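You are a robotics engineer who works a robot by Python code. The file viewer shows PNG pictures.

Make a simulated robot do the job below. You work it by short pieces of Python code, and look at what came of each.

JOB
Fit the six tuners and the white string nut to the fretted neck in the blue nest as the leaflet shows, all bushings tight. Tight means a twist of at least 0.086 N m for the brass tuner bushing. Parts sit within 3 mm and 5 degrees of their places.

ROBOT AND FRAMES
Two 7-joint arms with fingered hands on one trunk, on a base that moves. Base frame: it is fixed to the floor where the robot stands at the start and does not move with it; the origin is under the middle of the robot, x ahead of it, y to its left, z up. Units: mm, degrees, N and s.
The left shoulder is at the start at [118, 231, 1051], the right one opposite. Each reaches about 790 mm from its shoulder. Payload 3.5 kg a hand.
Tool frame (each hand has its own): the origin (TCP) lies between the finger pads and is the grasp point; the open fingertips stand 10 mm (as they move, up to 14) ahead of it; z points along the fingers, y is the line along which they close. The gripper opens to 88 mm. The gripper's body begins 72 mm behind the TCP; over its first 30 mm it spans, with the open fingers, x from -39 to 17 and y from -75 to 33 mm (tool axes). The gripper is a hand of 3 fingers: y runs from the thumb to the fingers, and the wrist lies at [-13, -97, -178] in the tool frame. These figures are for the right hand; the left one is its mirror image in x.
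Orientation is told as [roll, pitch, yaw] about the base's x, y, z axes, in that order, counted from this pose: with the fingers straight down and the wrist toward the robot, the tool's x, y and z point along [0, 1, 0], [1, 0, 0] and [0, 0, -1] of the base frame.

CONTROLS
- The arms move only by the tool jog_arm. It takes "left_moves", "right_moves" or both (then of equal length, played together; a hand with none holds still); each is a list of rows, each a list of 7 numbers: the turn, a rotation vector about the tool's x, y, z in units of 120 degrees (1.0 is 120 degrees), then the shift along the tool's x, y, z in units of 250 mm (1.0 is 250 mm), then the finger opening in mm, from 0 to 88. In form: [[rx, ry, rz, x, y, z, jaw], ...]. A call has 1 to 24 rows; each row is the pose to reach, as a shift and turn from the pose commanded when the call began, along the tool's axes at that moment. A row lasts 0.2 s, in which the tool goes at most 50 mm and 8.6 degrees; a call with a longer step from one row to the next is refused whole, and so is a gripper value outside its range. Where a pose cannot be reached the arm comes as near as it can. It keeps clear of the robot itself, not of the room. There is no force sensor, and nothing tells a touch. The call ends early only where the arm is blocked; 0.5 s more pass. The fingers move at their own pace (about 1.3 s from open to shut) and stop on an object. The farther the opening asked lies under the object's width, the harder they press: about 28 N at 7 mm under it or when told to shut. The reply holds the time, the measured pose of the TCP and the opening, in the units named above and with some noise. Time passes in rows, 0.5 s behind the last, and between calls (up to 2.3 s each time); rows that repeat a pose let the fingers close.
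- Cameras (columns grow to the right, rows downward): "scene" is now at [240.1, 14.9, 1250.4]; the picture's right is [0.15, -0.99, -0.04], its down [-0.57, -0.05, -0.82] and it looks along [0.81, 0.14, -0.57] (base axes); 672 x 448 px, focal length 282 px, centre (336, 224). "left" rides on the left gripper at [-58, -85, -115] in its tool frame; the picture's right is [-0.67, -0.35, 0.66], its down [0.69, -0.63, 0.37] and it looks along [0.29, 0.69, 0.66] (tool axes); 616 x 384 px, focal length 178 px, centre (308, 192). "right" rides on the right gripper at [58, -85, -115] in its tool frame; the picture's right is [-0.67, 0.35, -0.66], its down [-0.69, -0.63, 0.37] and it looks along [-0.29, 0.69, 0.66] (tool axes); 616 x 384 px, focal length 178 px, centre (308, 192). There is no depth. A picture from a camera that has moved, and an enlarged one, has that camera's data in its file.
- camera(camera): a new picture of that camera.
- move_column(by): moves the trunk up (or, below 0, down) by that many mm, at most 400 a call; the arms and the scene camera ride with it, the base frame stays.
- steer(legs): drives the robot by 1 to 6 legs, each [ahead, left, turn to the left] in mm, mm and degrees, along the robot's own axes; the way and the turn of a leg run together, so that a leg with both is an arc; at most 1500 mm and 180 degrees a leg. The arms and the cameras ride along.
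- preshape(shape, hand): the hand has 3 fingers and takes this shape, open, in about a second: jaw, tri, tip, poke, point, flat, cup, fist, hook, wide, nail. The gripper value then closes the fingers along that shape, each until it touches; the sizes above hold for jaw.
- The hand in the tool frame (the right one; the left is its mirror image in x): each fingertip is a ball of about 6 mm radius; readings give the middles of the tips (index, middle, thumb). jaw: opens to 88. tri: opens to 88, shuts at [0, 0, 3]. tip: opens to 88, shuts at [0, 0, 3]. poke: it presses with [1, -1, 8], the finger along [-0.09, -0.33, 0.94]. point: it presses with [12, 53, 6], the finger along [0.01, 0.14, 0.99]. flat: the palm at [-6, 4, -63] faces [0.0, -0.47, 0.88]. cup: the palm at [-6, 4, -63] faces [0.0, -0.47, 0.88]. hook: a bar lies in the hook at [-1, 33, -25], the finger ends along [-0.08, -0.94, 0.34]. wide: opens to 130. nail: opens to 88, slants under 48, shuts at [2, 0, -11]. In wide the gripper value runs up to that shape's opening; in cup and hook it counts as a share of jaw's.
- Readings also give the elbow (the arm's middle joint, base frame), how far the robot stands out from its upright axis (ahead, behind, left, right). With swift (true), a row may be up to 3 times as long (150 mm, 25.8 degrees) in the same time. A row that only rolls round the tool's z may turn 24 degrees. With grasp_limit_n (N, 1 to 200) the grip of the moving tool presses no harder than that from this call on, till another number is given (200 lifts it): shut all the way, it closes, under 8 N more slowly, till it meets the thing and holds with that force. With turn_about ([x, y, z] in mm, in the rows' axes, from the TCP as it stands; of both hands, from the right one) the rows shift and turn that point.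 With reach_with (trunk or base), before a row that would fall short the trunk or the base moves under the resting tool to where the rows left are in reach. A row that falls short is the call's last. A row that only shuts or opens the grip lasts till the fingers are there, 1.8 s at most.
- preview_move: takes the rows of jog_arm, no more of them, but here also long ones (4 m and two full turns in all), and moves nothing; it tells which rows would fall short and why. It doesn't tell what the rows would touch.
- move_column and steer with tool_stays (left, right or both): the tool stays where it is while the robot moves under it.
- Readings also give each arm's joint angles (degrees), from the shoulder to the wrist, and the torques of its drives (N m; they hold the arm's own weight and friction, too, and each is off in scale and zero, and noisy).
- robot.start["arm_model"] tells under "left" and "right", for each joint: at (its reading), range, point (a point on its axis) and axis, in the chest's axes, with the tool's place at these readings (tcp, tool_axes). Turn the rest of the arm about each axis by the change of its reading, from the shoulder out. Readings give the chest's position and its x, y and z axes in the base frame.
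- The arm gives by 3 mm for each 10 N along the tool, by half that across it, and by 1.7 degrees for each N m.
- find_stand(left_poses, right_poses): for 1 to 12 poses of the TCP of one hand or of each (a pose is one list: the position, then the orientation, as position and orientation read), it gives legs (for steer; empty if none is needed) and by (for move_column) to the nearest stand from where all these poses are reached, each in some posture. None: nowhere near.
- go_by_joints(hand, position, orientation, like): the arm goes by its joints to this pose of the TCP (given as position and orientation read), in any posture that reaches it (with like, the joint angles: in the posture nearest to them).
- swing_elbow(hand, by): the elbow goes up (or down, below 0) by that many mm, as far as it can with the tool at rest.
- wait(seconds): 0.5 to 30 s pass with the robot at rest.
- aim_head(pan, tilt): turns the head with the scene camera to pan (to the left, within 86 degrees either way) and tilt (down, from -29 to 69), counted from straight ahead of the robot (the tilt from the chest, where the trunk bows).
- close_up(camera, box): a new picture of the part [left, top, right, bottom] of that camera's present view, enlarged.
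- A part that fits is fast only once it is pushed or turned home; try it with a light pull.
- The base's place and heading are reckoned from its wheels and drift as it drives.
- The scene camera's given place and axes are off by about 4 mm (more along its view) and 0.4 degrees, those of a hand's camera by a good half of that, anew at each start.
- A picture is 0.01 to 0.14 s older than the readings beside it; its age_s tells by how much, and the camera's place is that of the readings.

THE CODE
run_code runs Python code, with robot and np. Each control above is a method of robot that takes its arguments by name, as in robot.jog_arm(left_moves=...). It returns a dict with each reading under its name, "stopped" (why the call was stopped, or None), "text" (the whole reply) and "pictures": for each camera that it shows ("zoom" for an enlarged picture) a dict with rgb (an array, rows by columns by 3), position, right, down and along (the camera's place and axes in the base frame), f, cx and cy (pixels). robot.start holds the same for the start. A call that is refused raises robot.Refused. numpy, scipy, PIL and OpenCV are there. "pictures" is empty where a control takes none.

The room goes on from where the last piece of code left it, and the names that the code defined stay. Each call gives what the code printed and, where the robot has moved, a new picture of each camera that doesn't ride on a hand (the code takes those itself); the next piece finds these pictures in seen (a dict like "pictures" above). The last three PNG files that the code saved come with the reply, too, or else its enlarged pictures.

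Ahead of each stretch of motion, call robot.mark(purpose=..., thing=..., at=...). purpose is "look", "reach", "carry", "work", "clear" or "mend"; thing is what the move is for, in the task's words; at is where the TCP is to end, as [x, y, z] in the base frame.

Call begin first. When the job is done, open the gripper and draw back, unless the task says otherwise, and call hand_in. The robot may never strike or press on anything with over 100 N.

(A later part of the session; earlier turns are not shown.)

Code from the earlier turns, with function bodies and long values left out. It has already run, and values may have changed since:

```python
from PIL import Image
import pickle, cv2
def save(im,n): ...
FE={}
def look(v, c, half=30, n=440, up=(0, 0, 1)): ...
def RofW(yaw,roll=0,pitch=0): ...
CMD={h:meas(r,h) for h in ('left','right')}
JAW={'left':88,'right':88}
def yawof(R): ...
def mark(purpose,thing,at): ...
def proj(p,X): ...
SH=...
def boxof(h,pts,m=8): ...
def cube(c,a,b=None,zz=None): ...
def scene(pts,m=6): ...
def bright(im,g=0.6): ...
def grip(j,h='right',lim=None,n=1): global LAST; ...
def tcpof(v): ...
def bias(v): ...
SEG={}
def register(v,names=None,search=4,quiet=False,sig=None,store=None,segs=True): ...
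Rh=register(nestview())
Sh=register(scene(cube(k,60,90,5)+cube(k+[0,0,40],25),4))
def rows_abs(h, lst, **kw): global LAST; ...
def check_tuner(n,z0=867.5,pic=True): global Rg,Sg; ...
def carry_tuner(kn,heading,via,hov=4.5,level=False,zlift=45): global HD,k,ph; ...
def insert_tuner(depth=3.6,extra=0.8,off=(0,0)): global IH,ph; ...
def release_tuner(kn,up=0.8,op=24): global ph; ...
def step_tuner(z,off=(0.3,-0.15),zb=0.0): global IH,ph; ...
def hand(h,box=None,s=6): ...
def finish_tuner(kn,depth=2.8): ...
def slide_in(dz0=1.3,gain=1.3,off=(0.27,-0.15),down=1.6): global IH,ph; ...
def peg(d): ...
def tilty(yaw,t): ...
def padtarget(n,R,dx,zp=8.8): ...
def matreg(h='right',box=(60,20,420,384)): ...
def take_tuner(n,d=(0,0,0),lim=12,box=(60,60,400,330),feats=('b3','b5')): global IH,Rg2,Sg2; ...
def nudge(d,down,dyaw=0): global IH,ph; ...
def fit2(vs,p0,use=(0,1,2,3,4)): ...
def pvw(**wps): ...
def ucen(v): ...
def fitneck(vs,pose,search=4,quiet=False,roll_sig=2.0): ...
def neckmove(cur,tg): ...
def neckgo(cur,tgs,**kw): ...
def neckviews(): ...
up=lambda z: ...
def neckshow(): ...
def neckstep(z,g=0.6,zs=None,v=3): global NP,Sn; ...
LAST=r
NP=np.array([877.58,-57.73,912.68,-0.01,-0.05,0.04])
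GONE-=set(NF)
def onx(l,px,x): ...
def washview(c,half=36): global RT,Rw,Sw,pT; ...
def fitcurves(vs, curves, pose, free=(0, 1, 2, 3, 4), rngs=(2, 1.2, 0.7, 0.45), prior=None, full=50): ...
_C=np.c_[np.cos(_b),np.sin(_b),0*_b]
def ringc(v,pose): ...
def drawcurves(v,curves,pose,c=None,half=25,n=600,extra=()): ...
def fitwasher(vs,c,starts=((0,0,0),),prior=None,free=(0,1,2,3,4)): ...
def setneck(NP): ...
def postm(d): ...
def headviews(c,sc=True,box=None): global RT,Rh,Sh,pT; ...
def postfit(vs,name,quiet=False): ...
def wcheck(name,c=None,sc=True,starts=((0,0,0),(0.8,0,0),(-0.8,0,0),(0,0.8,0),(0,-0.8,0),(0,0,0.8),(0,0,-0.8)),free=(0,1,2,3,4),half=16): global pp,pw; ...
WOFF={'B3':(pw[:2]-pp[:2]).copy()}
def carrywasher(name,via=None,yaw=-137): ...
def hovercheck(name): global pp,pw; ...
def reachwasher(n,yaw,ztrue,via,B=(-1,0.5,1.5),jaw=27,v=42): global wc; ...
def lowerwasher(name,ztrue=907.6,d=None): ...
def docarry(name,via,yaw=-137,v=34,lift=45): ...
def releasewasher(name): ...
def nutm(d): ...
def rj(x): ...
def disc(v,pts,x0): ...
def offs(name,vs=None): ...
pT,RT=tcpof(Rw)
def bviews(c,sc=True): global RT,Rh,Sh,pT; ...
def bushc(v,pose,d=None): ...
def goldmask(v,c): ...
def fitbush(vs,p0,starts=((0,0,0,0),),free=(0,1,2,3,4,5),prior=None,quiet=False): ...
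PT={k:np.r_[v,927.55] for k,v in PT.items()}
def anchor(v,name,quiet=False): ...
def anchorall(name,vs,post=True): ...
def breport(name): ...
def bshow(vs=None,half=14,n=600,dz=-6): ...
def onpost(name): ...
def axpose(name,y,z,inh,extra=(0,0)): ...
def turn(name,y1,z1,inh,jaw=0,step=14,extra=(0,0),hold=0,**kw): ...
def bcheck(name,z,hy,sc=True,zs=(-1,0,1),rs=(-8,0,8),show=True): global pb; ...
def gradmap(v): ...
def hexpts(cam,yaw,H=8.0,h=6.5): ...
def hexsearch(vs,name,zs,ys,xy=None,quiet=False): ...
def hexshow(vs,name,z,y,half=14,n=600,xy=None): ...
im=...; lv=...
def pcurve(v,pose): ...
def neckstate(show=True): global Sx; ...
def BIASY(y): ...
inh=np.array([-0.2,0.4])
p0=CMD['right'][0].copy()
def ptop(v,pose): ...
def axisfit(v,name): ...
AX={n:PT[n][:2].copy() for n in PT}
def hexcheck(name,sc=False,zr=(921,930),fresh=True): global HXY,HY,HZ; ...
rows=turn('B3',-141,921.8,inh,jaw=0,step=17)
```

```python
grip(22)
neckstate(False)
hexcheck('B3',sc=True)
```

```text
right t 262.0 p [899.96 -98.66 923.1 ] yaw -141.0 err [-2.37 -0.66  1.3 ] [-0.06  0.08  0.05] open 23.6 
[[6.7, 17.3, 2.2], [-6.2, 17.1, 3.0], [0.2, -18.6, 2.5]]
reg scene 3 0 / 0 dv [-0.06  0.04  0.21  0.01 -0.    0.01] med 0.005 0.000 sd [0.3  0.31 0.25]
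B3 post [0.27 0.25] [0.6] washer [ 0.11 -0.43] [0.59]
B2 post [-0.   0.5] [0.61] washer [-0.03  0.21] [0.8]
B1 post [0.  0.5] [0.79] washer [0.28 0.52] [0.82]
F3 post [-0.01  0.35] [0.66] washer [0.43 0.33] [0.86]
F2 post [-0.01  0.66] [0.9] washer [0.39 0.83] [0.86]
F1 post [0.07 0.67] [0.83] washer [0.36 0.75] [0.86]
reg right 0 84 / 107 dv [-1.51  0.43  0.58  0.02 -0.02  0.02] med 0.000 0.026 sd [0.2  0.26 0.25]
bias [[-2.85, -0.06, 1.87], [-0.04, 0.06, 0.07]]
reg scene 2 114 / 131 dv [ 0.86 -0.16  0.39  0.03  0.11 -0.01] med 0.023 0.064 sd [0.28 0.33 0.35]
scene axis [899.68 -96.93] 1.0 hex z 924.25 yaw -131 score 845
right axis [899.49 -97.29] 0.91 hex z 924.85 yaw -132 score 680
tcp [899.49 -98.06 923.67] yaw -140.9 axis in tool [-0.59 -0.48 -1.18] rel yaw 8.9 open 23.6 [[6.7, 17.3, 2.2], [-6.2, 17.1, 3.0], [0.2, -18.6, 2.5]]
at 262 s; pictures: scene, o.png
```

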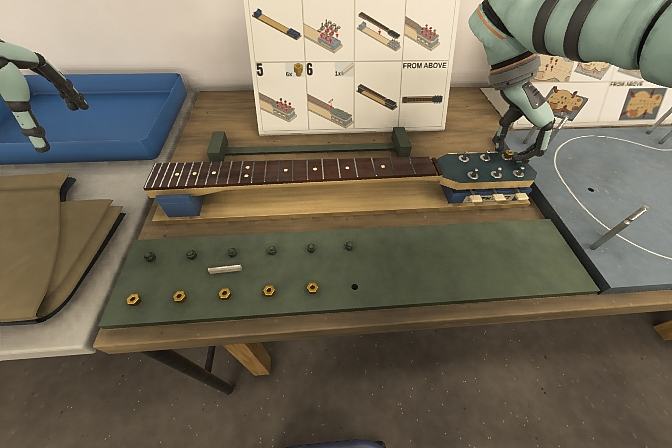

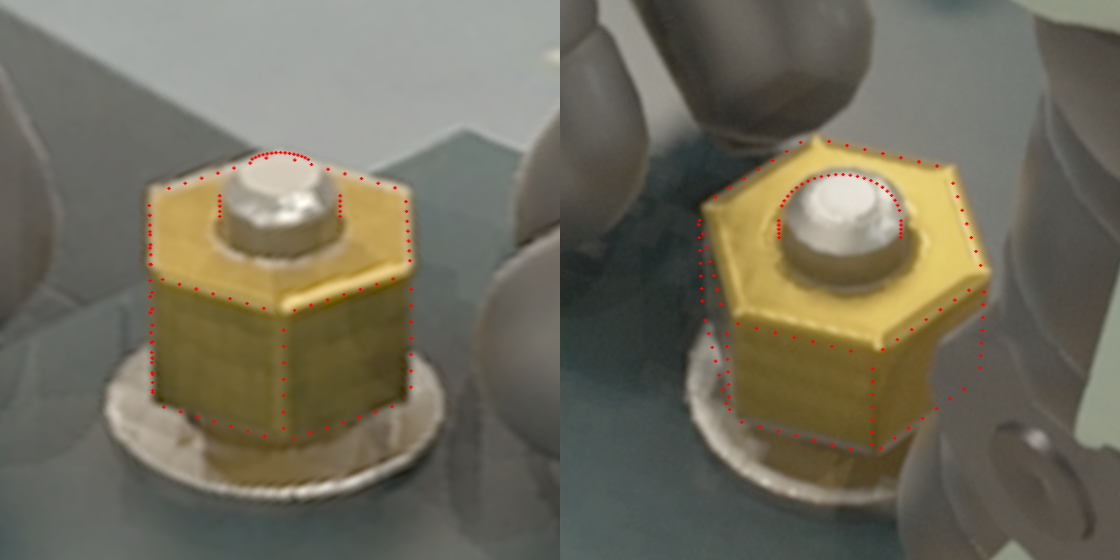

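```python
def ease(n):
    sp=np.minimum(1,np.minimum(np.arange(1,n+1),np.arange(n,0,-1))/2.5);return np.cumsum(sp)/sp.sum()
def BIASY(y): return np.array([np.interp(y,[-165,-150,-137,-40,5],[0.2,-1.5,-2.1,-1.6,-0.8]),np.interp(y,[-165,-137,-40,5],[1.0,0.5,0.9,1.0]),0])
def axpose(name,y,z,inh,extra=(0,0)):
    R=RofW(y);p=np.r_[AX[name]+extra,0]-R@np.r_[inh[:2],0]-BIASY(y);p[2]=z;return p,R
def turn(name,y1,z1,inh,jaw=0,step=15,extra=(0,0),hold=0,start=None):
    p0,R0=start or CMD['right'];y0=yawof(R0);y0=y0-360 if y0>90 else y0
    n=2
    while np.abs(np.diff(np.r_[0,ease(n)])).max()*abs(y1-y0)>step: n+=1
    e0=p0-axpose(name,y0,p0[2],inh,extra)[0];rows=[]
    for k,t in enumerate(ease(n)):
        p,R=axpose(name,y0+(y1-y0)*t,p0[2]+(z1-p0[2])*t,inh,extra)
        rows.append((p+e0*max(0,1-(k+1)/min(n,3)),R,jaw))
    return rows+[rows[-1]]*hold
AX['B3']=np.array([899.55,-97.05]);inh=np.array([0.0,-0.2])
rows=turn('B3',-12,922.8,inh,jaw=22,step=23)
mark('work','brass tuner bushing',rows[-1][0])
rows_abs('right',rows)
hexcheck('B3',sc=False)
```

```text
right t 264.6 p [900.22 -97.89 923.3 ] yaw -11.9 err [-0.63  0.16  0.5 ] [0.12 0.08 0.05] open 23.6 
reg right 0 116 / 125 dv [ 1.58  4.47 -3.41  0.02  0.04  0.01] med 0.000 0.038 sd [0.16 0.22 0.16]
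bias [[1.01, 3.72, -2.76], [0.14, 0.11, 0.06]]
right axis [900.95 -97.42] 0.28 hex z 921.60 yaw 2 score 202
tcp [901.86 -94.33 920.04] yaw -11.9 axis in tool [-3.21 -0.25 -1.57] rel yaw 13.9 open 23.6 [[6.7, 17.3, 2.2], [-6.2, 17.1, 3.0], [0.2, -18.6, 2.5]]
at 265 s; pictures: scene, o.png
```

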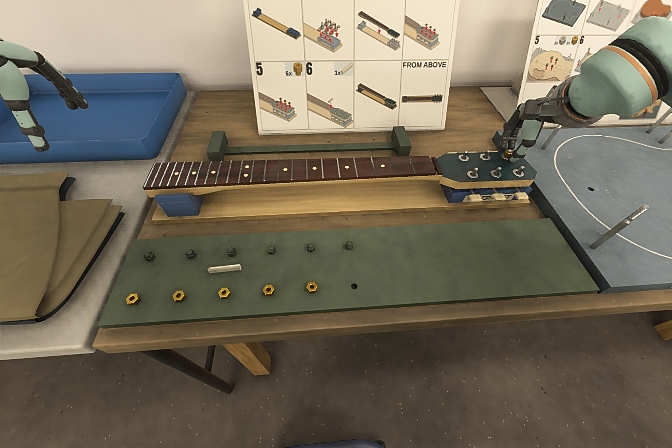

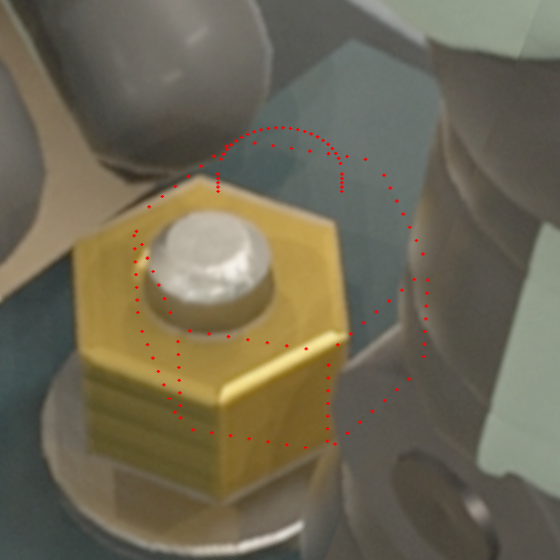

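```python
print(SH['wash'][0].shape, FE['wf1'])
for n in PT:
    FE['x'+n]=('wash',np.r_[PT[n][:2]+WOFF[n],914.35])
GONE.add('xB3')
def regrob(v):
    best=None
    for k,(names,segs,srch) in enumerate(((None,True,3),(['x'+n for n in PT],False,3))):
        register(v,names=names,segs=segs,search=srch,quiet=True);dv=v['dv'].copy()
        print('reg',k,dv.round(2),v.get('sd',np.zeros(3))[:3].round(2))
        if np.abs(dv[:3]).max()<3.0: return v
    return v
regrob(Rh);pT,RT=tcpof(Rh);print(np.round(bias(Rh),2).tolist())
lv=look(Rh,NP[:3]+[0,-15,5],65,900);im=bright(lv['rgb'],0.6)
for n in PT:
    for q in proj(lv,np.r_[8.47*_C+np.r_[PT[n][:2]+WOFF[n],914.35],1.8*_C[::3]+PT[n]]): cv2.circle(im,(int(q[0]*8-4),int(q[1]*8-4)),6,(255,0,0),-1,cv2.LINE_AA,3)
for n,sg in SEG.items():
    if n.split('_')[0] in GONE: continue
    for q in proj(lv,sg['P']): cv2.circle(im,(int(q[0]*8-4),int(q[1]*8-4)),6,(255,255,0),-1,cv2.LINE_AA,3)
save(im,'o.png')
```

```text
Traceback (most recent call last):
  File "code186", line 2, in <module>
    print(SH['wash'][0].shape, FE['wf1'])
          ^^^^^^^^^^^^^^^^^^^
AttributeError: 'tuple' object has no attribute 'shape'
at 265 s; pictures: none, as the robot has not moved
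```

```python
for n in PT:
    FE['x'+n]=('wash',np.r_[PT[n][:2]+WOFF[n],914.35])
GONE.add('xB3')
def regrob(v):
    best=None
    for k,(names,segs,srch) in enumerate(((None,True,3),(['x'+n for n in PT],False,3))):
        register(v,names=names,segs=segs,search=srch,quiet=True);dv=v['dv'].copy()
        print('reg',k,dv.round(2),v.get('sd',np.zeros(3))[:3].round(2))
        if np.abs(dv[:3]).max()<3.0: return v
    return v
regrob(Rh);pT,RT=tcpof(Rh);print(np.round(bias(Rh),2).tolist())
def regshow(v,c=None,half=65,n_=900):
    lv=look(v,NP[:3]+[0,-15,5] if c is None else c,half,n_);im=bright(lv['rgb'],0.6)
    for n in PT:
        for q in proj(lv,np.r_[8.47*_C+np.r_[PT[n][:2]+WOFF[n],914.35],1.8*_C[::3]+PT[n]]): cv2.circle(im,(int(q[0]*8-4),int(q[1]*8-4)),6,(255,0,0),-1,cv2.LINE_AA,3)
    for n,sg in SEG.items():
        if n.split('_')[0] in GONE: continue
        for q in proj(lv,sg['P']): cv2.circle(im,(int(q[0]*8-4),int(q[1]*8-4)),6,(255,255,0),-1,cv2.LINE_AA,3)
    return im
save(regshow(Rh),'o.png')
```

```text
reg 0 [-0.67  1.27 -0.4  -0.09 -0.   -0.07] [0.15 0.16 0.14]
[[-1.26, 0.2, 0.44], [0.03, 0.08, -0.02]]
at 265 s; pictures: o.png
```

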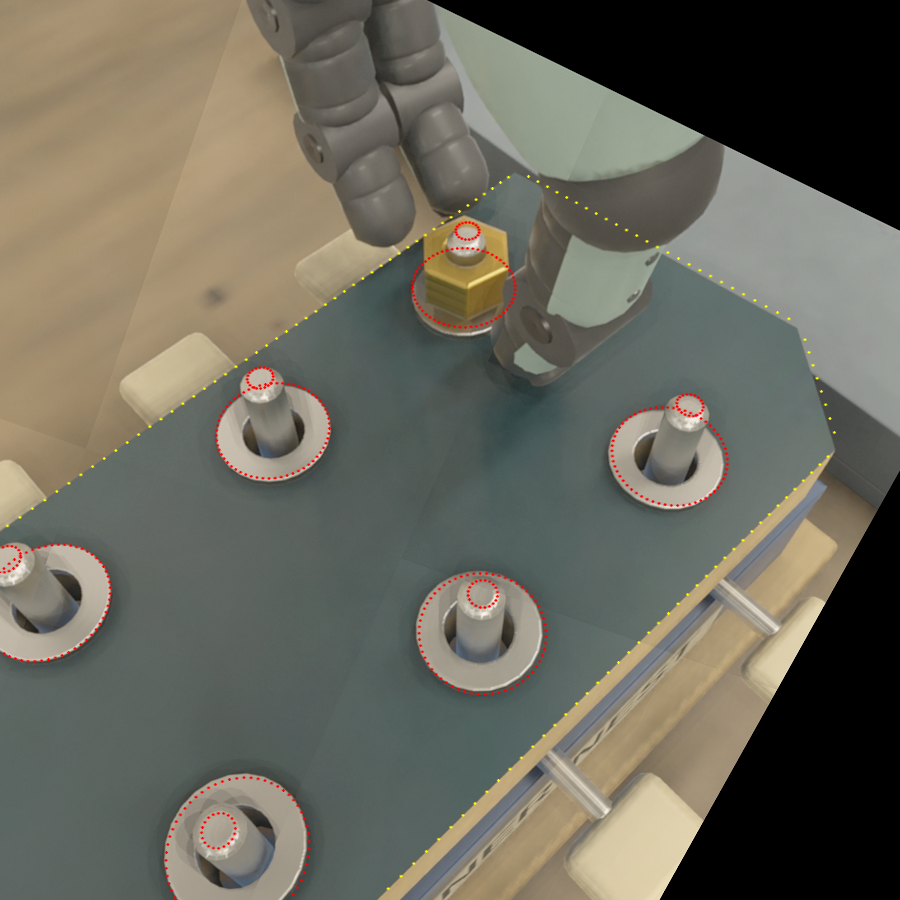

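```python
def bviews(c,sc=True):
    global Rh,Sh,pT,RT
    pts=cube(NP[:3]+[0,5,0],40,85,0.1)+cube(c,18,18,18);b=boxof('right',pts,3)
    Rh=regrob(hand('right',[max(b[0],40),b[1],min(b[2],460),b[3]]));pT,RT=tcpof(Rh);print('bias',np.round(bias(Rh),2).tolist())
    if sc: Sh=register(scene(cube(NP[:3]+[0,5,5],40,85,12)+cube(FE['d7'][1],6)+cube(c,20,20,22),3),quiet=True)
hexcheck('B3',fresh=False)
grip(0,lim=10)
rows=turn('B3',-132,920.0,inh,jaw=0,step=15)
mark('work','brass tuner bushing',rows[-1][0])
rows_abs('right',rows)
neckstate()
hexcheck('B3',sc=True)
```

```text
right axis [899.31 -96.65] 0.85 hex z 924.45 yaw -11 score 1052
tcp [899.59 -97.85 923.24] yaw -12.0 axis in tool [ 1.11 -0.52 -1.2 ] rel yaw 1.0 open 23.6 [[6.7, 17.3, 2.2], [-6.2, 17.1, 3.0], [0.2, -18.6, 2.5]]
right t 266.1 p [899.99 -97.74 923.1 ] yaw -11.9 err [-0.86  0.32  0.3 ] [0.12 0.08 0.05] open 9.5 
[[7.6, 10.1, 3.3], [-7.9, 8.2, 2.6], [-0.2, -9.4, 1.9]]
right t 268.6 p [899.93 -96.93 922.2 ] yaw -132.2 err [-1.56  0.79  2.2 ] [-0.41 -0.3  -0.15] open 8.8 
reg scene 3 0 / 0 dv [ 0.01 -0.    0.18  0.   -0.01  0.  ] med 0.004 0.000 sd [0.3  0.31 0.25]
B3 post [0.09 0.43] [0.66] washer [0.27 0.26] [0.24]
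B2 post [0.02 0.48] [0.67] washer [0.09 0.42] [0.85]
B1 post [0.04 0.56] [0.76] washer [0.36 0.71] [0.86]
F3 post [-0.02  0.4 ] [0.79] washer [0.58 0.55] [0.84]
F2 post [-0.03  0.64] [0.92] washer [0.52 1.  ] [0.86]
F1 post [0.05 0.64] [0.9] washer [0.44 0.9 ] [0.87]
reg 0 [-2.05  0.77  0.53  0.08  0.02 -0.05] [0.11 0.2  0.22]
bias [[-3.34, 1.83, 2.4], [-0.33, -0.28, -0.2]]
scene axis [899.79 -97.63] 1.0 hex z 923.85 yaw -114 score 170
right axis [899.66 -97.22] 0.7 hex z 924.05 yaw -113 score 295
tcp [898.15 -95.89 922.4 ] yaw -132.2 axis in tool [ 2.03 -0.03 -1.63] rel yaw 19.2 open 8.8 [[6.8, 9.7, 2.9], [-7.5, 6.7, 1.9], [-0.2, -9.4, 1.9]]
at 269 s; pictures: scene, o2.png, o.png
```

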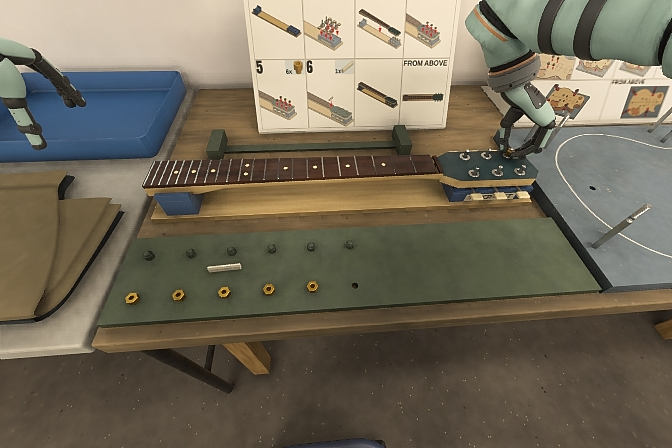

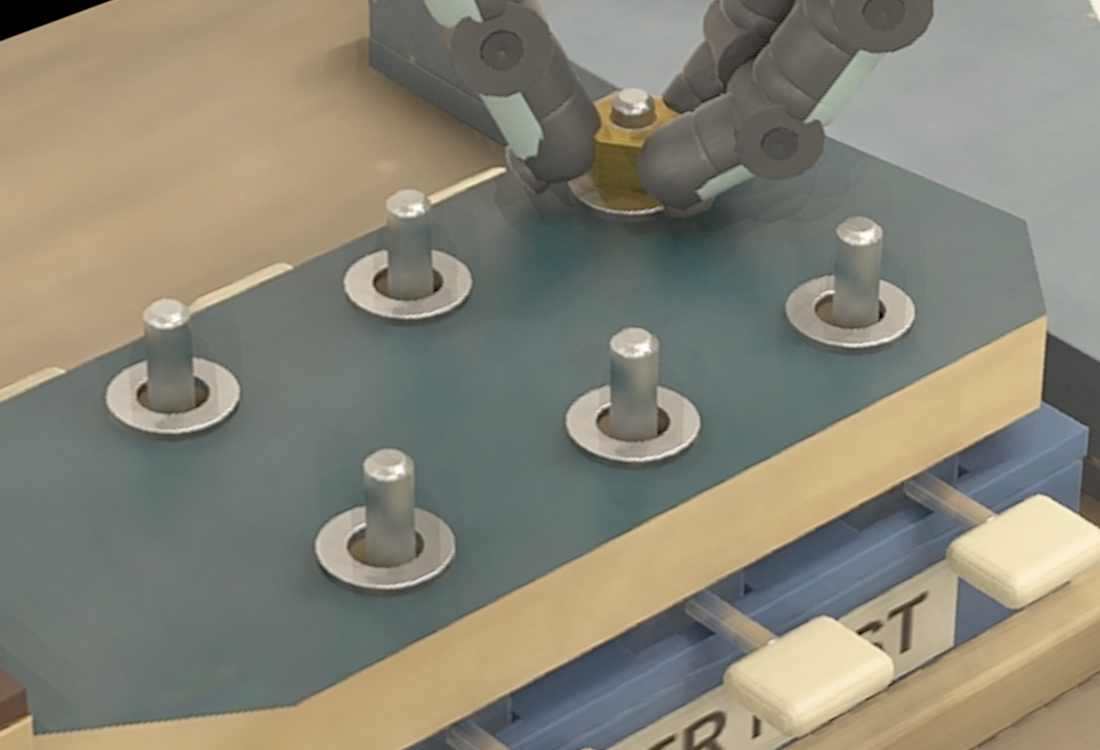

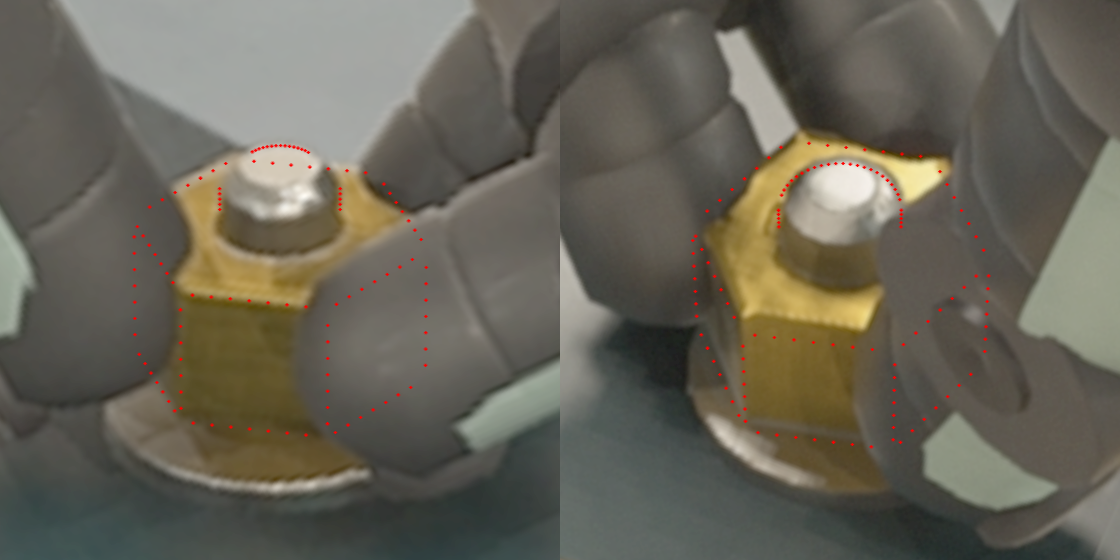

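```python
def cycle(name,y0=-12,y1=-132,z0=922.8,z1=920.4,lim=10,opn=22,fstep=15):
    p,R=CMD['right'];rows=[(p,R,opn)]
    r1=turn(name,y0,z0,inh,jaw=opn,step=23);rows+=r1+[(r1[-1][0],r1[-1][1],0)]
    r2=turn(name,y1,z1,inh,jaw=0,step=fstep,start=r1[-1][:2]);rows+=r2
    mark('work','brass tuner bushing',rows[-1][0])
    return rows_abs('right',rows,grasp_limit_n=lim)
def scenehex(name,y0,show=True):
    global Sh
    c=np.r_[PT[name][:2],924.];Sh=register(scene(cube(NP[:3]+[0,5,5],40,85,12)+cube(FE['d7'][1],6)+cube(c,20,20,22),3),quiet=True)
    xy,s_=axisfit(Sh,name);z,y,out=hexsearch([Sh],name,np.arange(921,927,0.05),np.arange(-30,30,1.0)+y0,xy=xy,quiet=True)
    print('scene axis',xy.round(2),s_,'hex z %.2f yaw %.0f score %d'%(z,y,out[0][3]),'open',LAST['right_opening'],LAST['right_fingertips'])
    c=np.r_[xy,z];lv=look(Sh,c+[0,0,-3],14,450);im=bright(lv['rgb'],0.6);P,_=hexpts(Sh['position']-c,y)
    for q in proj(lv,np.r_[P[::2]+c,ptop(Sh,np.r_[xy,927.55])[0]+np.r_[xy,927.55]]): cv2.circle(im,(int(q[0]*8-4),int(q[1]*8-4)),7,(255,0,0),-1,cv2.LINE_AA,3)
    return z,y,im
inh=np.array([0.7,-0.2]);ims=[]
for k in range(2):
    cycle('B3');z,y,im=scenehex('B3',-112);ims.append(im)
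save(np.hstack(ims),'o.png')
```

```text
right t 274.9 p [898.06 -97.8  924.1 ] yaw -132.2 err [-2.91 -0.55  3.7 ] [-0.22  0.2  -0.15] open 4.9 
scene axis [899.8  -97.33] 0.95 hex z 923.55 yaw -109 score 174 open 4.9 [[8.9, 8.6, 4.6], [-7.1, 5.5, 3.3], [-0.3, -10.8, 2.6]]
right t 280.9 p [897.74 -96.13 922.3 ] yaw -131.8 err [-3.23  1.12  1.9 ] [-0.28 -0.02  0.15] open 3.4 
scene axis [900.07 -97.61] 0.99 hex z 923.20 yaw -98 score 136 open 3.4 [[7.7, 9.0, 4.2], [-6.8, 6.8, 3.1], [-1.1, -9.0, 2.7]]
at 281 s; pictures: scene, o.png
```

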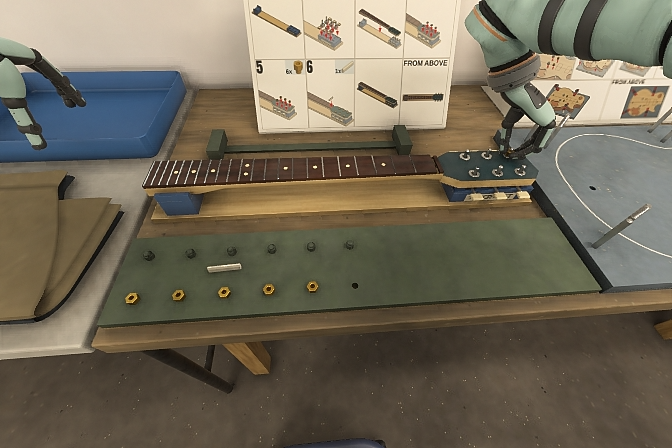

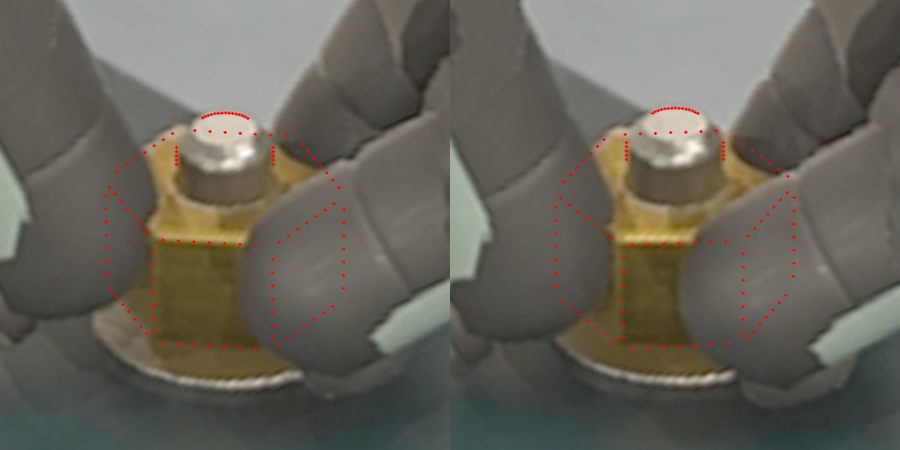

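```python
def starty(hexy,ymax=6,rel=14):
    y=hexy-rel
    y=y+60*np.floor((ymax+8-y)/60)
    return float(min(y,ymax))
y0=starty(y);print(y0)
cycle('B3',y0=y0,y1=-135,z0=922.4,z1=920.4);z,y,im=scenehex('B3',-115);ims=[im]
y0=starty(y);print(y0)
if z>922.6:
    cycle('B3',y0=y0,y1=-135,z0=922.4,z1=920.5,lim=12);z,y,im=scenehex('B3',-115);ims.append(im)
save(np.hstack(ims),'o.png')
```

```text
6.0
right t 287.3 p [898.16 -96.15 922.7 ] yaw -135.2 err [-2.85  1.05  2.3 ] [ 0.21  0.07 -0.25] open 3.7 
scene axis [899.59 -97.49] 0.9 hex z 922.85 yaw -111 score 167 open 3.7 [[8.2, 8.3, 3.4], [-8.0, 6.7, 2.6], [-0.6, -10.0, 2.8]]
-5.0
right t 293.8 p [899.58 -95.06 922.1 ] yaw -135.0 err [-1.43  2.14  1.6 ] [-0.14  0.14 -0.05] open 0.0 
scene axis [899.62 -98.46] 0.8 hex z 926.90 yaw -95 score 7 open 0.0 [[8.5, 9.9, 5.4], [-7.5, 2.3, 2.3], [-2.0, -5.6, 1.8]]
at 294 s; pictures: scene, o.png
```

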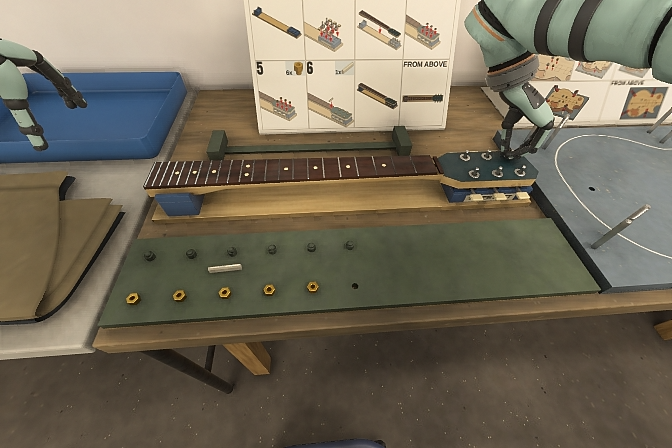

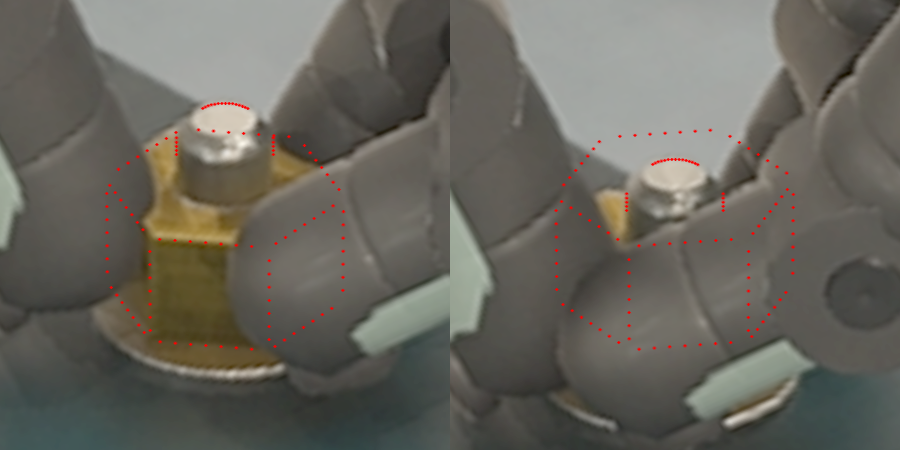

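```python
bviews(np.r_[PT['B3'][:2],924],False);im0=bright(look(Rh,np.r_[PT['B3'][:2],920],22,560)['rgb'],0.6);print('tcp',pT.round(2))
neckstate(False)
grip(22)
hexcheck('B3',sc=True)
save(np.hstack([im0,np.array(Image.open('o.png'))]),'o.png')
```

```text
reg 0 [-1.22  1.37 -0.66  0.02  0.04 -0.  ] [0.12 0.2  0.21]
bias [[-2.41, 3.12, 1.86], [-0.12, 0.18, -0.05]]
tcp [898.59 -94.08 922.36]
reg scene 3 0 / 0 dv [-0.04 -0.02  0.18  0.   -0.    0.  ] med 0.005 0.000 sd [0.3  0.31 0.25]
B3 post [ 0.55 -0.51] [0.37] washer [-1.39  0.07] [0.26]
B2 post [-0.03  0.47] [0.7] washer [-0.55  0.88] [0.81]
B1 post [0.01 0.55] [0.79] washer [-0.24  1.12] [0.86]
F3 post [-0.26  0.45] [0.86] washer [-0.06  0.96] [0.84]
F2 post [0.03 0.73] [0.86] washer [-0.12  1.36] [0.88]
F1 post [0.07 0.65] [0.81] washer [-0.15  1.23] [0.87]
right t 295.3 p [900.52 -97.33 921.6 ] yaw -134.9 err [-0.48 -0.12  1.1 ] [-0.21  0.07  0.15] open 23.4 
[[7.9, 17.8, 3.2], [-6.8, 18.3, 3.0], [-1.9, -17.8, 2.3]]
reg 0 [-1.93  1.78  0.83  0.05  0.   -0.04] [0.16 0.2  0.24]
bias [[-2.01, 1.96, 1.77], [-0.17, 0.07, 0.11]]
scene axis [900.02 -97.31] 0.96 hex z 922.80 yaw -153 score 808
right axis [899.77 -96.73] 0.88 hex z 923.75 yaw -154 score 959
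tcp [899.   -95.25 922.27] yaw -134.9 axis in tool [ 1.6   0.51 -1.48] rel yaw -19.1 open 23.4 [[7.9, 17.8, 3.2], [-6.8, 18.3, 3.0], [-1.9, -17.8, 2.3]]
at 295 s; pictures: scene, o.png
```

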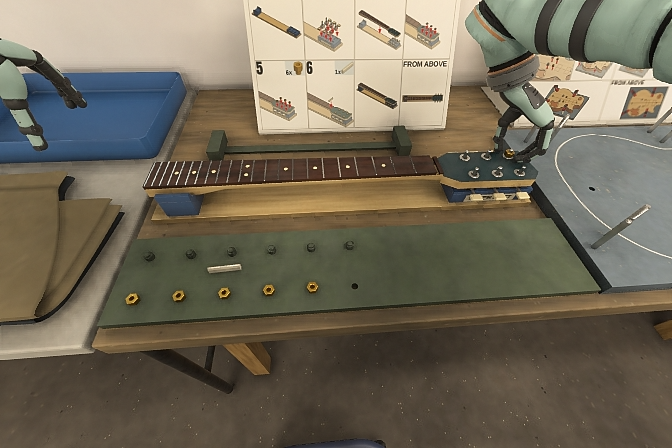

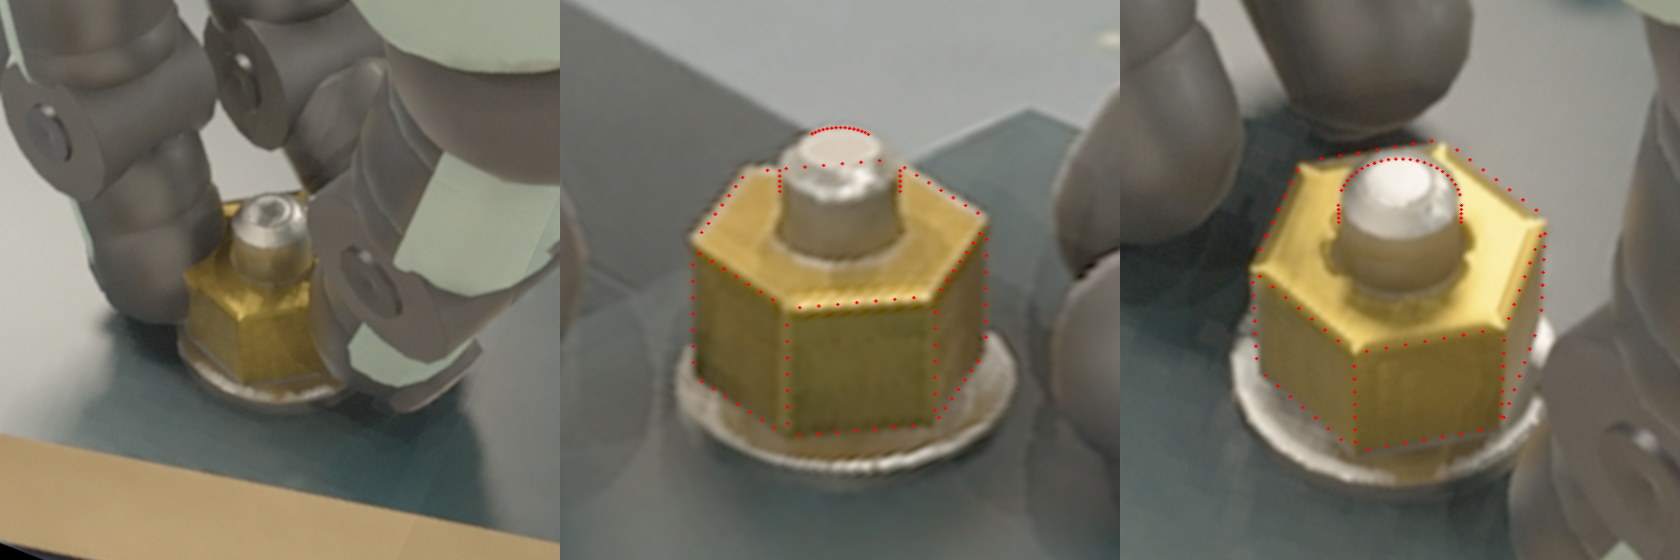

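```python
print(CMD['right'][0],yawof(CMD['right'][1]),JAW)
def ringo(v,pose):
    cam=v['position']-pose[:3];a0=np.arctan2(cam[1],cam[0]);a=a0+np.radians(np.arange(-100,101,4.))
    return np.c_[8.47*np.cos(a),8.47*np.sin(a),0*a],np.c_[-np.sin(a),np.cos(a),0*a]
ims=[]
for v in (Sh,Rh):
    xy,s_=axisfit(v,'B3')
    z,y,out=hexsearch([v],'B3',np.arange(921,927,0.05),np.arange(-30,30,1.0)-150,xy=xy,quiet=True)
    res_=[fitcurves([v],ringo,np.r_[xy,zz,0,0,0],free=(0,1),rngs=(1.0,0.6,0.4)) for zz in (914.35,)]
    w,sw=res_[0];d=v['position'][:2]-xy;d/=np.linalg.norm(d)
    print(v['cam'],'axis',xy.round(2),'hex',round(z,2),y,'washer off',(w[:2]-xy).round(2),'toward cam %.2f'%((w[:2]-xy)@d),sw,'elev %.1f'%np.degrees(np.arctan2(v['position'][2]-920,np.linalg.norm(v['position'][:2]-xy))))
    ims.append(drawcurves(v,ringo,w,c=np.r_[xy,918],half=11,n=750))
save(np.hstack(ims),'o.png')
```

```text
[901.00329462 -97.20469403 920.5       ] -135.0 {'left': 80.0, 'right': 22}
scene axis [900.02 -97.31] hex 922.8 -154.0 washer off [-0.73  0.31] toward cam 0.74 [0.94] elev 31.2
right axis [899.77 -96.73] hex 923.8 -154.0 washer off [-0.43 -0.33] toward cam -0.50 [0.69] elev 47.8
at 295 s; pictures: o.png
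```

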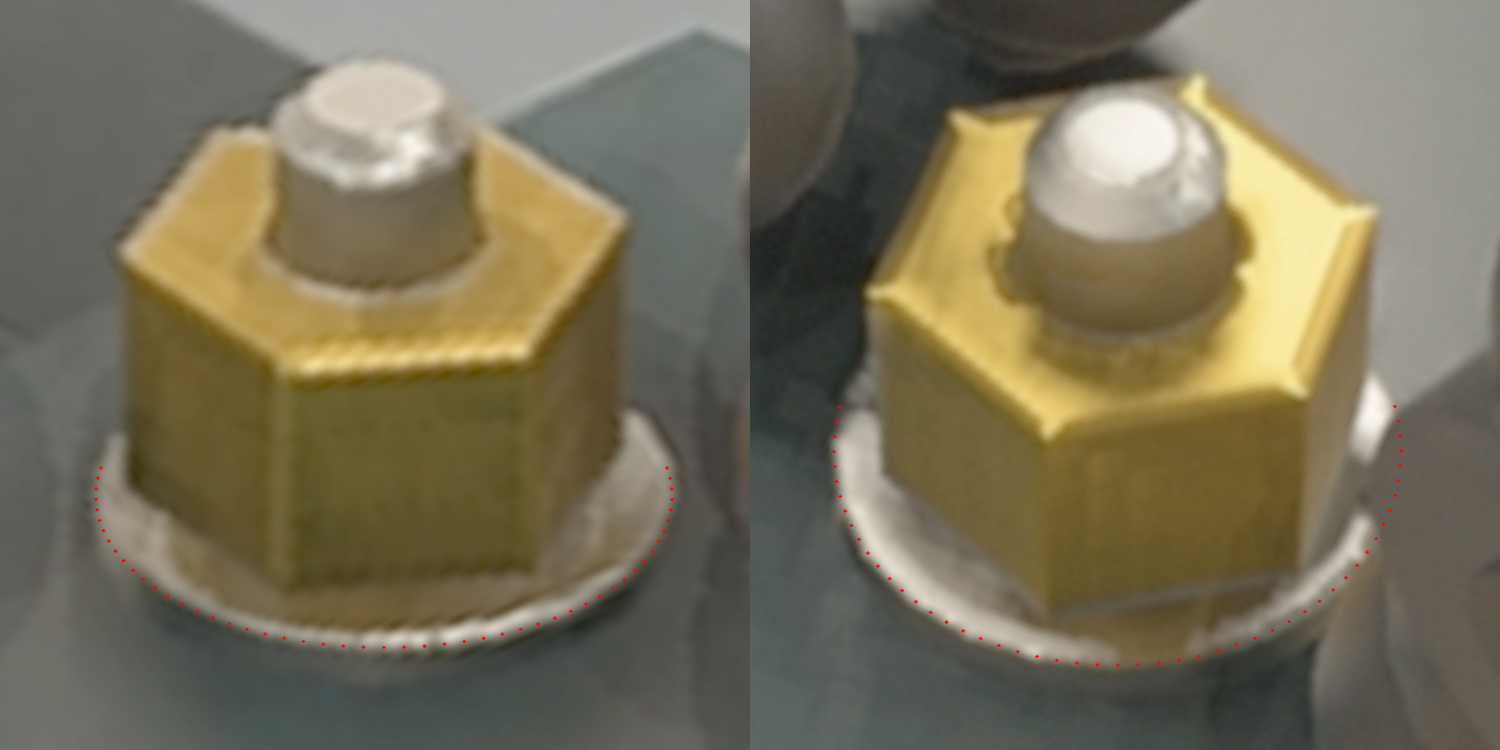

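```python
AX['B3']=np.array([899.7,-97.1]);inh=np.array([-2.3,0.0])
rows=turn('B3',-16,922.7,inh,jaw=22,step=23)
mark('work','brass tuner bushing',rows[-1][0])
rows_abs('right',rows)
hexcheck('B3',sc=False);im0=np.array(Image.open('o.png'))
grip(0,lim=10)
bviews(np.r_[PT['B3'][:2],924],False);im1=bright(look(Rh,np.r_[PT['B3'][:2],920],20,560)['rgb'],0.6);print('tcp',pT.round(2))
save(np.hstack([im0,im1]),'o.png')
```

```text
right t 297.2 p [899.25 -96.55 923.5 ] yaw -15.7 err [-2.26 -0.71  0.8 ] [0.03 0.1  0.35] open 22.8 
reg 0 [ 0.25  1.71 -0.28 -0.09 -0.04 -0.04] [0.16 0.15 0.12]
bias [[-1.67, 0.44, 0.97], [-0.06, 0.06, 0.31]]
right axis [899.24 -97.71] 0.81 hex z 921.30 yaw -35 score 300
tcp [899.84 -95.4  923.67] yaw -15.7 axis in tool [-2.38  0.05  2.37] rel yaw -19.3 open 22.8 [[7.9, 17.1, 3.2], [-7.7, 17.1, 3.0], [0.0, -17.8, 2.1]]
right t 298.4 p [899.58 -96.69 923.3 ] yaw -16.0 err [-1.92 -0.85  0.6 ] [0.22 0.04 0.05] open 6.4 
[[7.8, 6.6, 2.9], [-6.9, 9.3, 3.5], [1.2, -10.6, 2.9]]
reg 0 [-0.39  1.03 -0.81 -0.08 -0.01  0.08] [0.15 0.16 0.11]
bias [[-1.04, 0.31, 0.58], [0.14, 0.03, 0.13]]
tcp [900.46 -95.53 923.28]
at 298 s; pictures: scene, o.png
```

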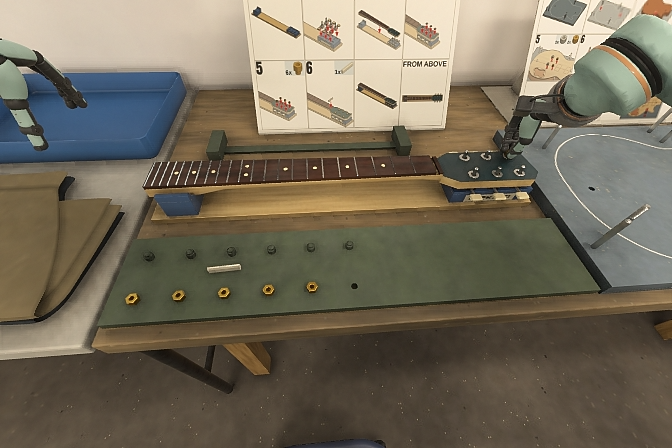

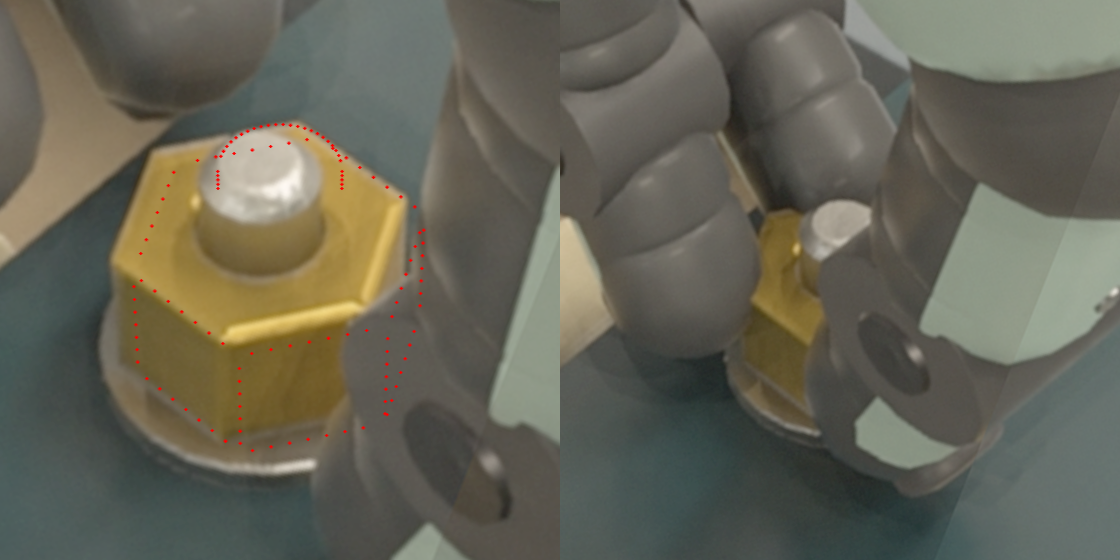

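```python
rows=turn('B3',-140,920.5,inh,jaw=0,step=15)
mark('work','brass tuner bushing',rows[-1][0])
rows_abs('right',rows)
z,y,im=scenehex('B3',-150)
bviews(np.r_[PT['B3'][:2],924],False);im1=bright(look(Rh,np.r_[PT['B3'][:2],920],18,450)['rgb'],0.6);print('tcp',pT.round(2))
neckstate(False)
save(np.hstack([im,im1]),'o.png')
```

```text
right t 300.8 p [901.29 -99.22 922.1 ] yaw -140.5 err [-1.85  0.2   1.6 ] [ 0.06 -0.08 -0.55] open 5.1 
scene axis [899.72 -96.94] 0.91 hex z 922.15 yaw -152 score 224 open 5.1 [[7.4, 5.5, 3.0], [-7.8, 9.1, 3.7], [0.2, -9.5, 1.4]]
reg 0 [-0.88  0.48  1.22 -0.03  0.03 -0.04] [0.15 0.23 0.17]
bias [[-2.27, 0.6, 2.7], [0.04, -0.05, -0.59]]
tcp [900.87 -98.82 923.2 ]
reg scene 3 0 / 0 dv [-0.09 -0.01  0.25  0.01 -0.    0.  ] med 0.005 0.000 sd [0.3  0.31 0.25]
B3 post [ 0.04 -0.07] [0.5] washer [-0.79 -1.16] [0.27]
B2 post [-0.04  0.45] [0.73] washer [-0.36 -0.03] [0.86]
B1 post [-0.01  0.48] [0.74] washer [-0.03  0.26] [0.87]
F3 post [-0.29  0.36] [0.85] washer [0.07 0.09] [0.83]
F2 post [0.02 0.68] [0.9] washer [0.07 0.57] [0.87]
F1 post [0.07 0.64] [0.86] washer [0.07 0.48] [0.86]
at 301 s; pictures: scene, o.png
```

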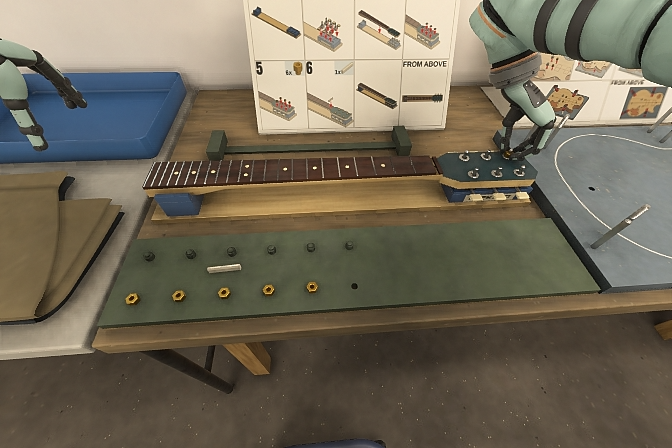

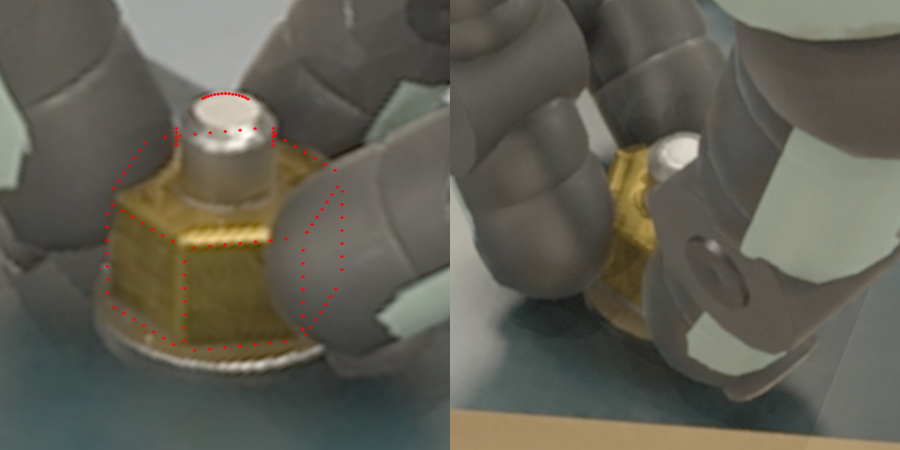

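```python
cycle('B3',y0=-14,y1=-138,z0=922.6,z1=920.6,lim=14);z,y,im=scenehex('B3',-140)
bviews(np.r_[PT['B3'][:2],924],False);im1=bright(look(Rh,np.r_[PT['B3'][:2],920],18,450)['rgb'],0.6);print('tcp',pT.round(2))
neckstate(False)
save(np.hstack([im,im1]),'o.png')
```

```text
right t 307.1 p [902.11 -99.77 921.6 ] yaw -138.3 err [-1.19 -0.45  1.  ] [ 0.14 -0.01 -0.35] open 7.5 
scene axis [899.69 -97.07] 0.9 hex z 921.65 yaw -151 score 308 open 7.5 [[6.6, 4.5, 2.5], [-8.7, 9.0, 3.4], [1.2, -9.7, 1.6]]
reg 0 [-1.82  1.04  0.78  0.05  0.06  0.09] [0.13 0.22 0.18]
bias [[-2.21, 0.25, 1.86], [0.2, 0.06, -0.26]]
tcp [901.08 -99.08 922.46]
reg scene 3 0 / 0 dv [-0.08 -0.06  0.25  0.   -0.    0.  ] med 0.007 0.000 sd [0.3  0.31 0.25]
B3 post [0.43 0.18] [0.63] washer [-0.03 -0.1 ] [0.2]
B2 post [-0.05  0.47] [0.8] washer [0.07 0.31] [0.81]
B1 post [0.01 0.55] [0.75] washer [0.37 0.59] [0.87]
F3 post [-0.26  0.43] [0.76] washer [0.57 0.41] [0.86]
F2 post [0.02 0.68] [0.92] washer [0.51 0.88] [0.86]
F1 post [0.11 0.66] [0.87] washer [0.46 0.76] [0.87]
at 307 s; pictures: scene, o.png
```

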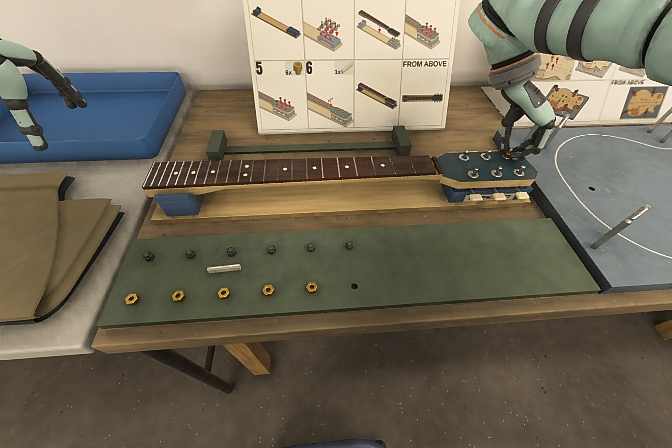

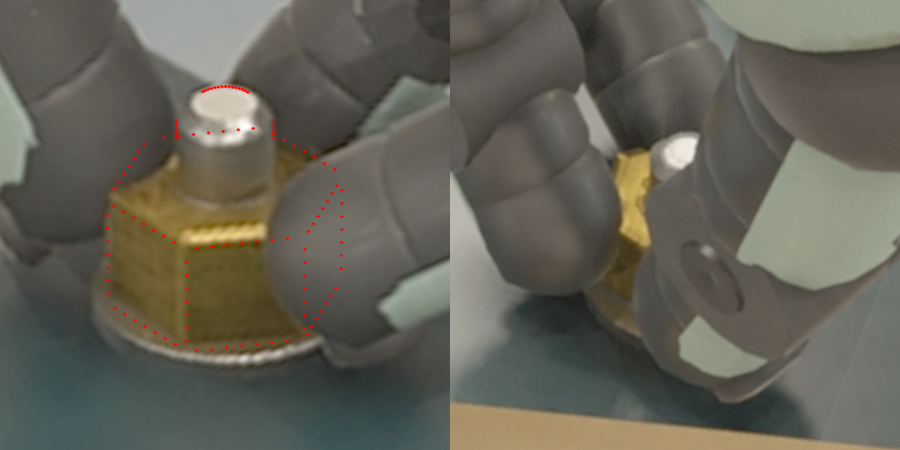

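```python
def look2(name,y0):
    z,y,im=scenehex(name,y0)
    bviews(np.r_[PT[name][:2],924],False);im1=bright(look(Rh,np.r_[PT[name][:2],920],18,450)['rgb'],0.6);print('tcp',pT.round(2),'yaw %.2f'%yawof(RT),'torques',LAST['right_joint torques'])
    save(np.hstack([im,im1]),'o.png');return z,y
cycle('B3',y0=-74,y1=-134,z0=922.0,z1=920.7,lim=20,fstep=9);z,y=look2('B3',-130)
```

```text
right t 312.2 p [903.96 -98.3  924.2 ] yaw -134.2 err [0.52 0.91 3.5 ] [-0.07 -0.07 -0.15] open 4.2 
scene axis [899.68 -97.86] 0.93 hex z 921.75 yaw -114 score 229 open 4.2 [[6.9, 0.1, 1.0], [-11.7, 7.8, 1.6], [4.1, -3.2, 0.6]]
reg 0 [-1.75  0.37  0.37  0.03  0.02  0.08] [0.12 0.2  0.21]
bias [[-0.68, 1.25, 3.7], [-0.04, -0.05, -0.07]]
tcp [902.76 -97.96 924.4 ] yaw -134.07 torques [15.17, 1.6, 3.12, -2.0, 0.67, 1.07, -0.09]
at 312 s; pictures: scene, o.png
```

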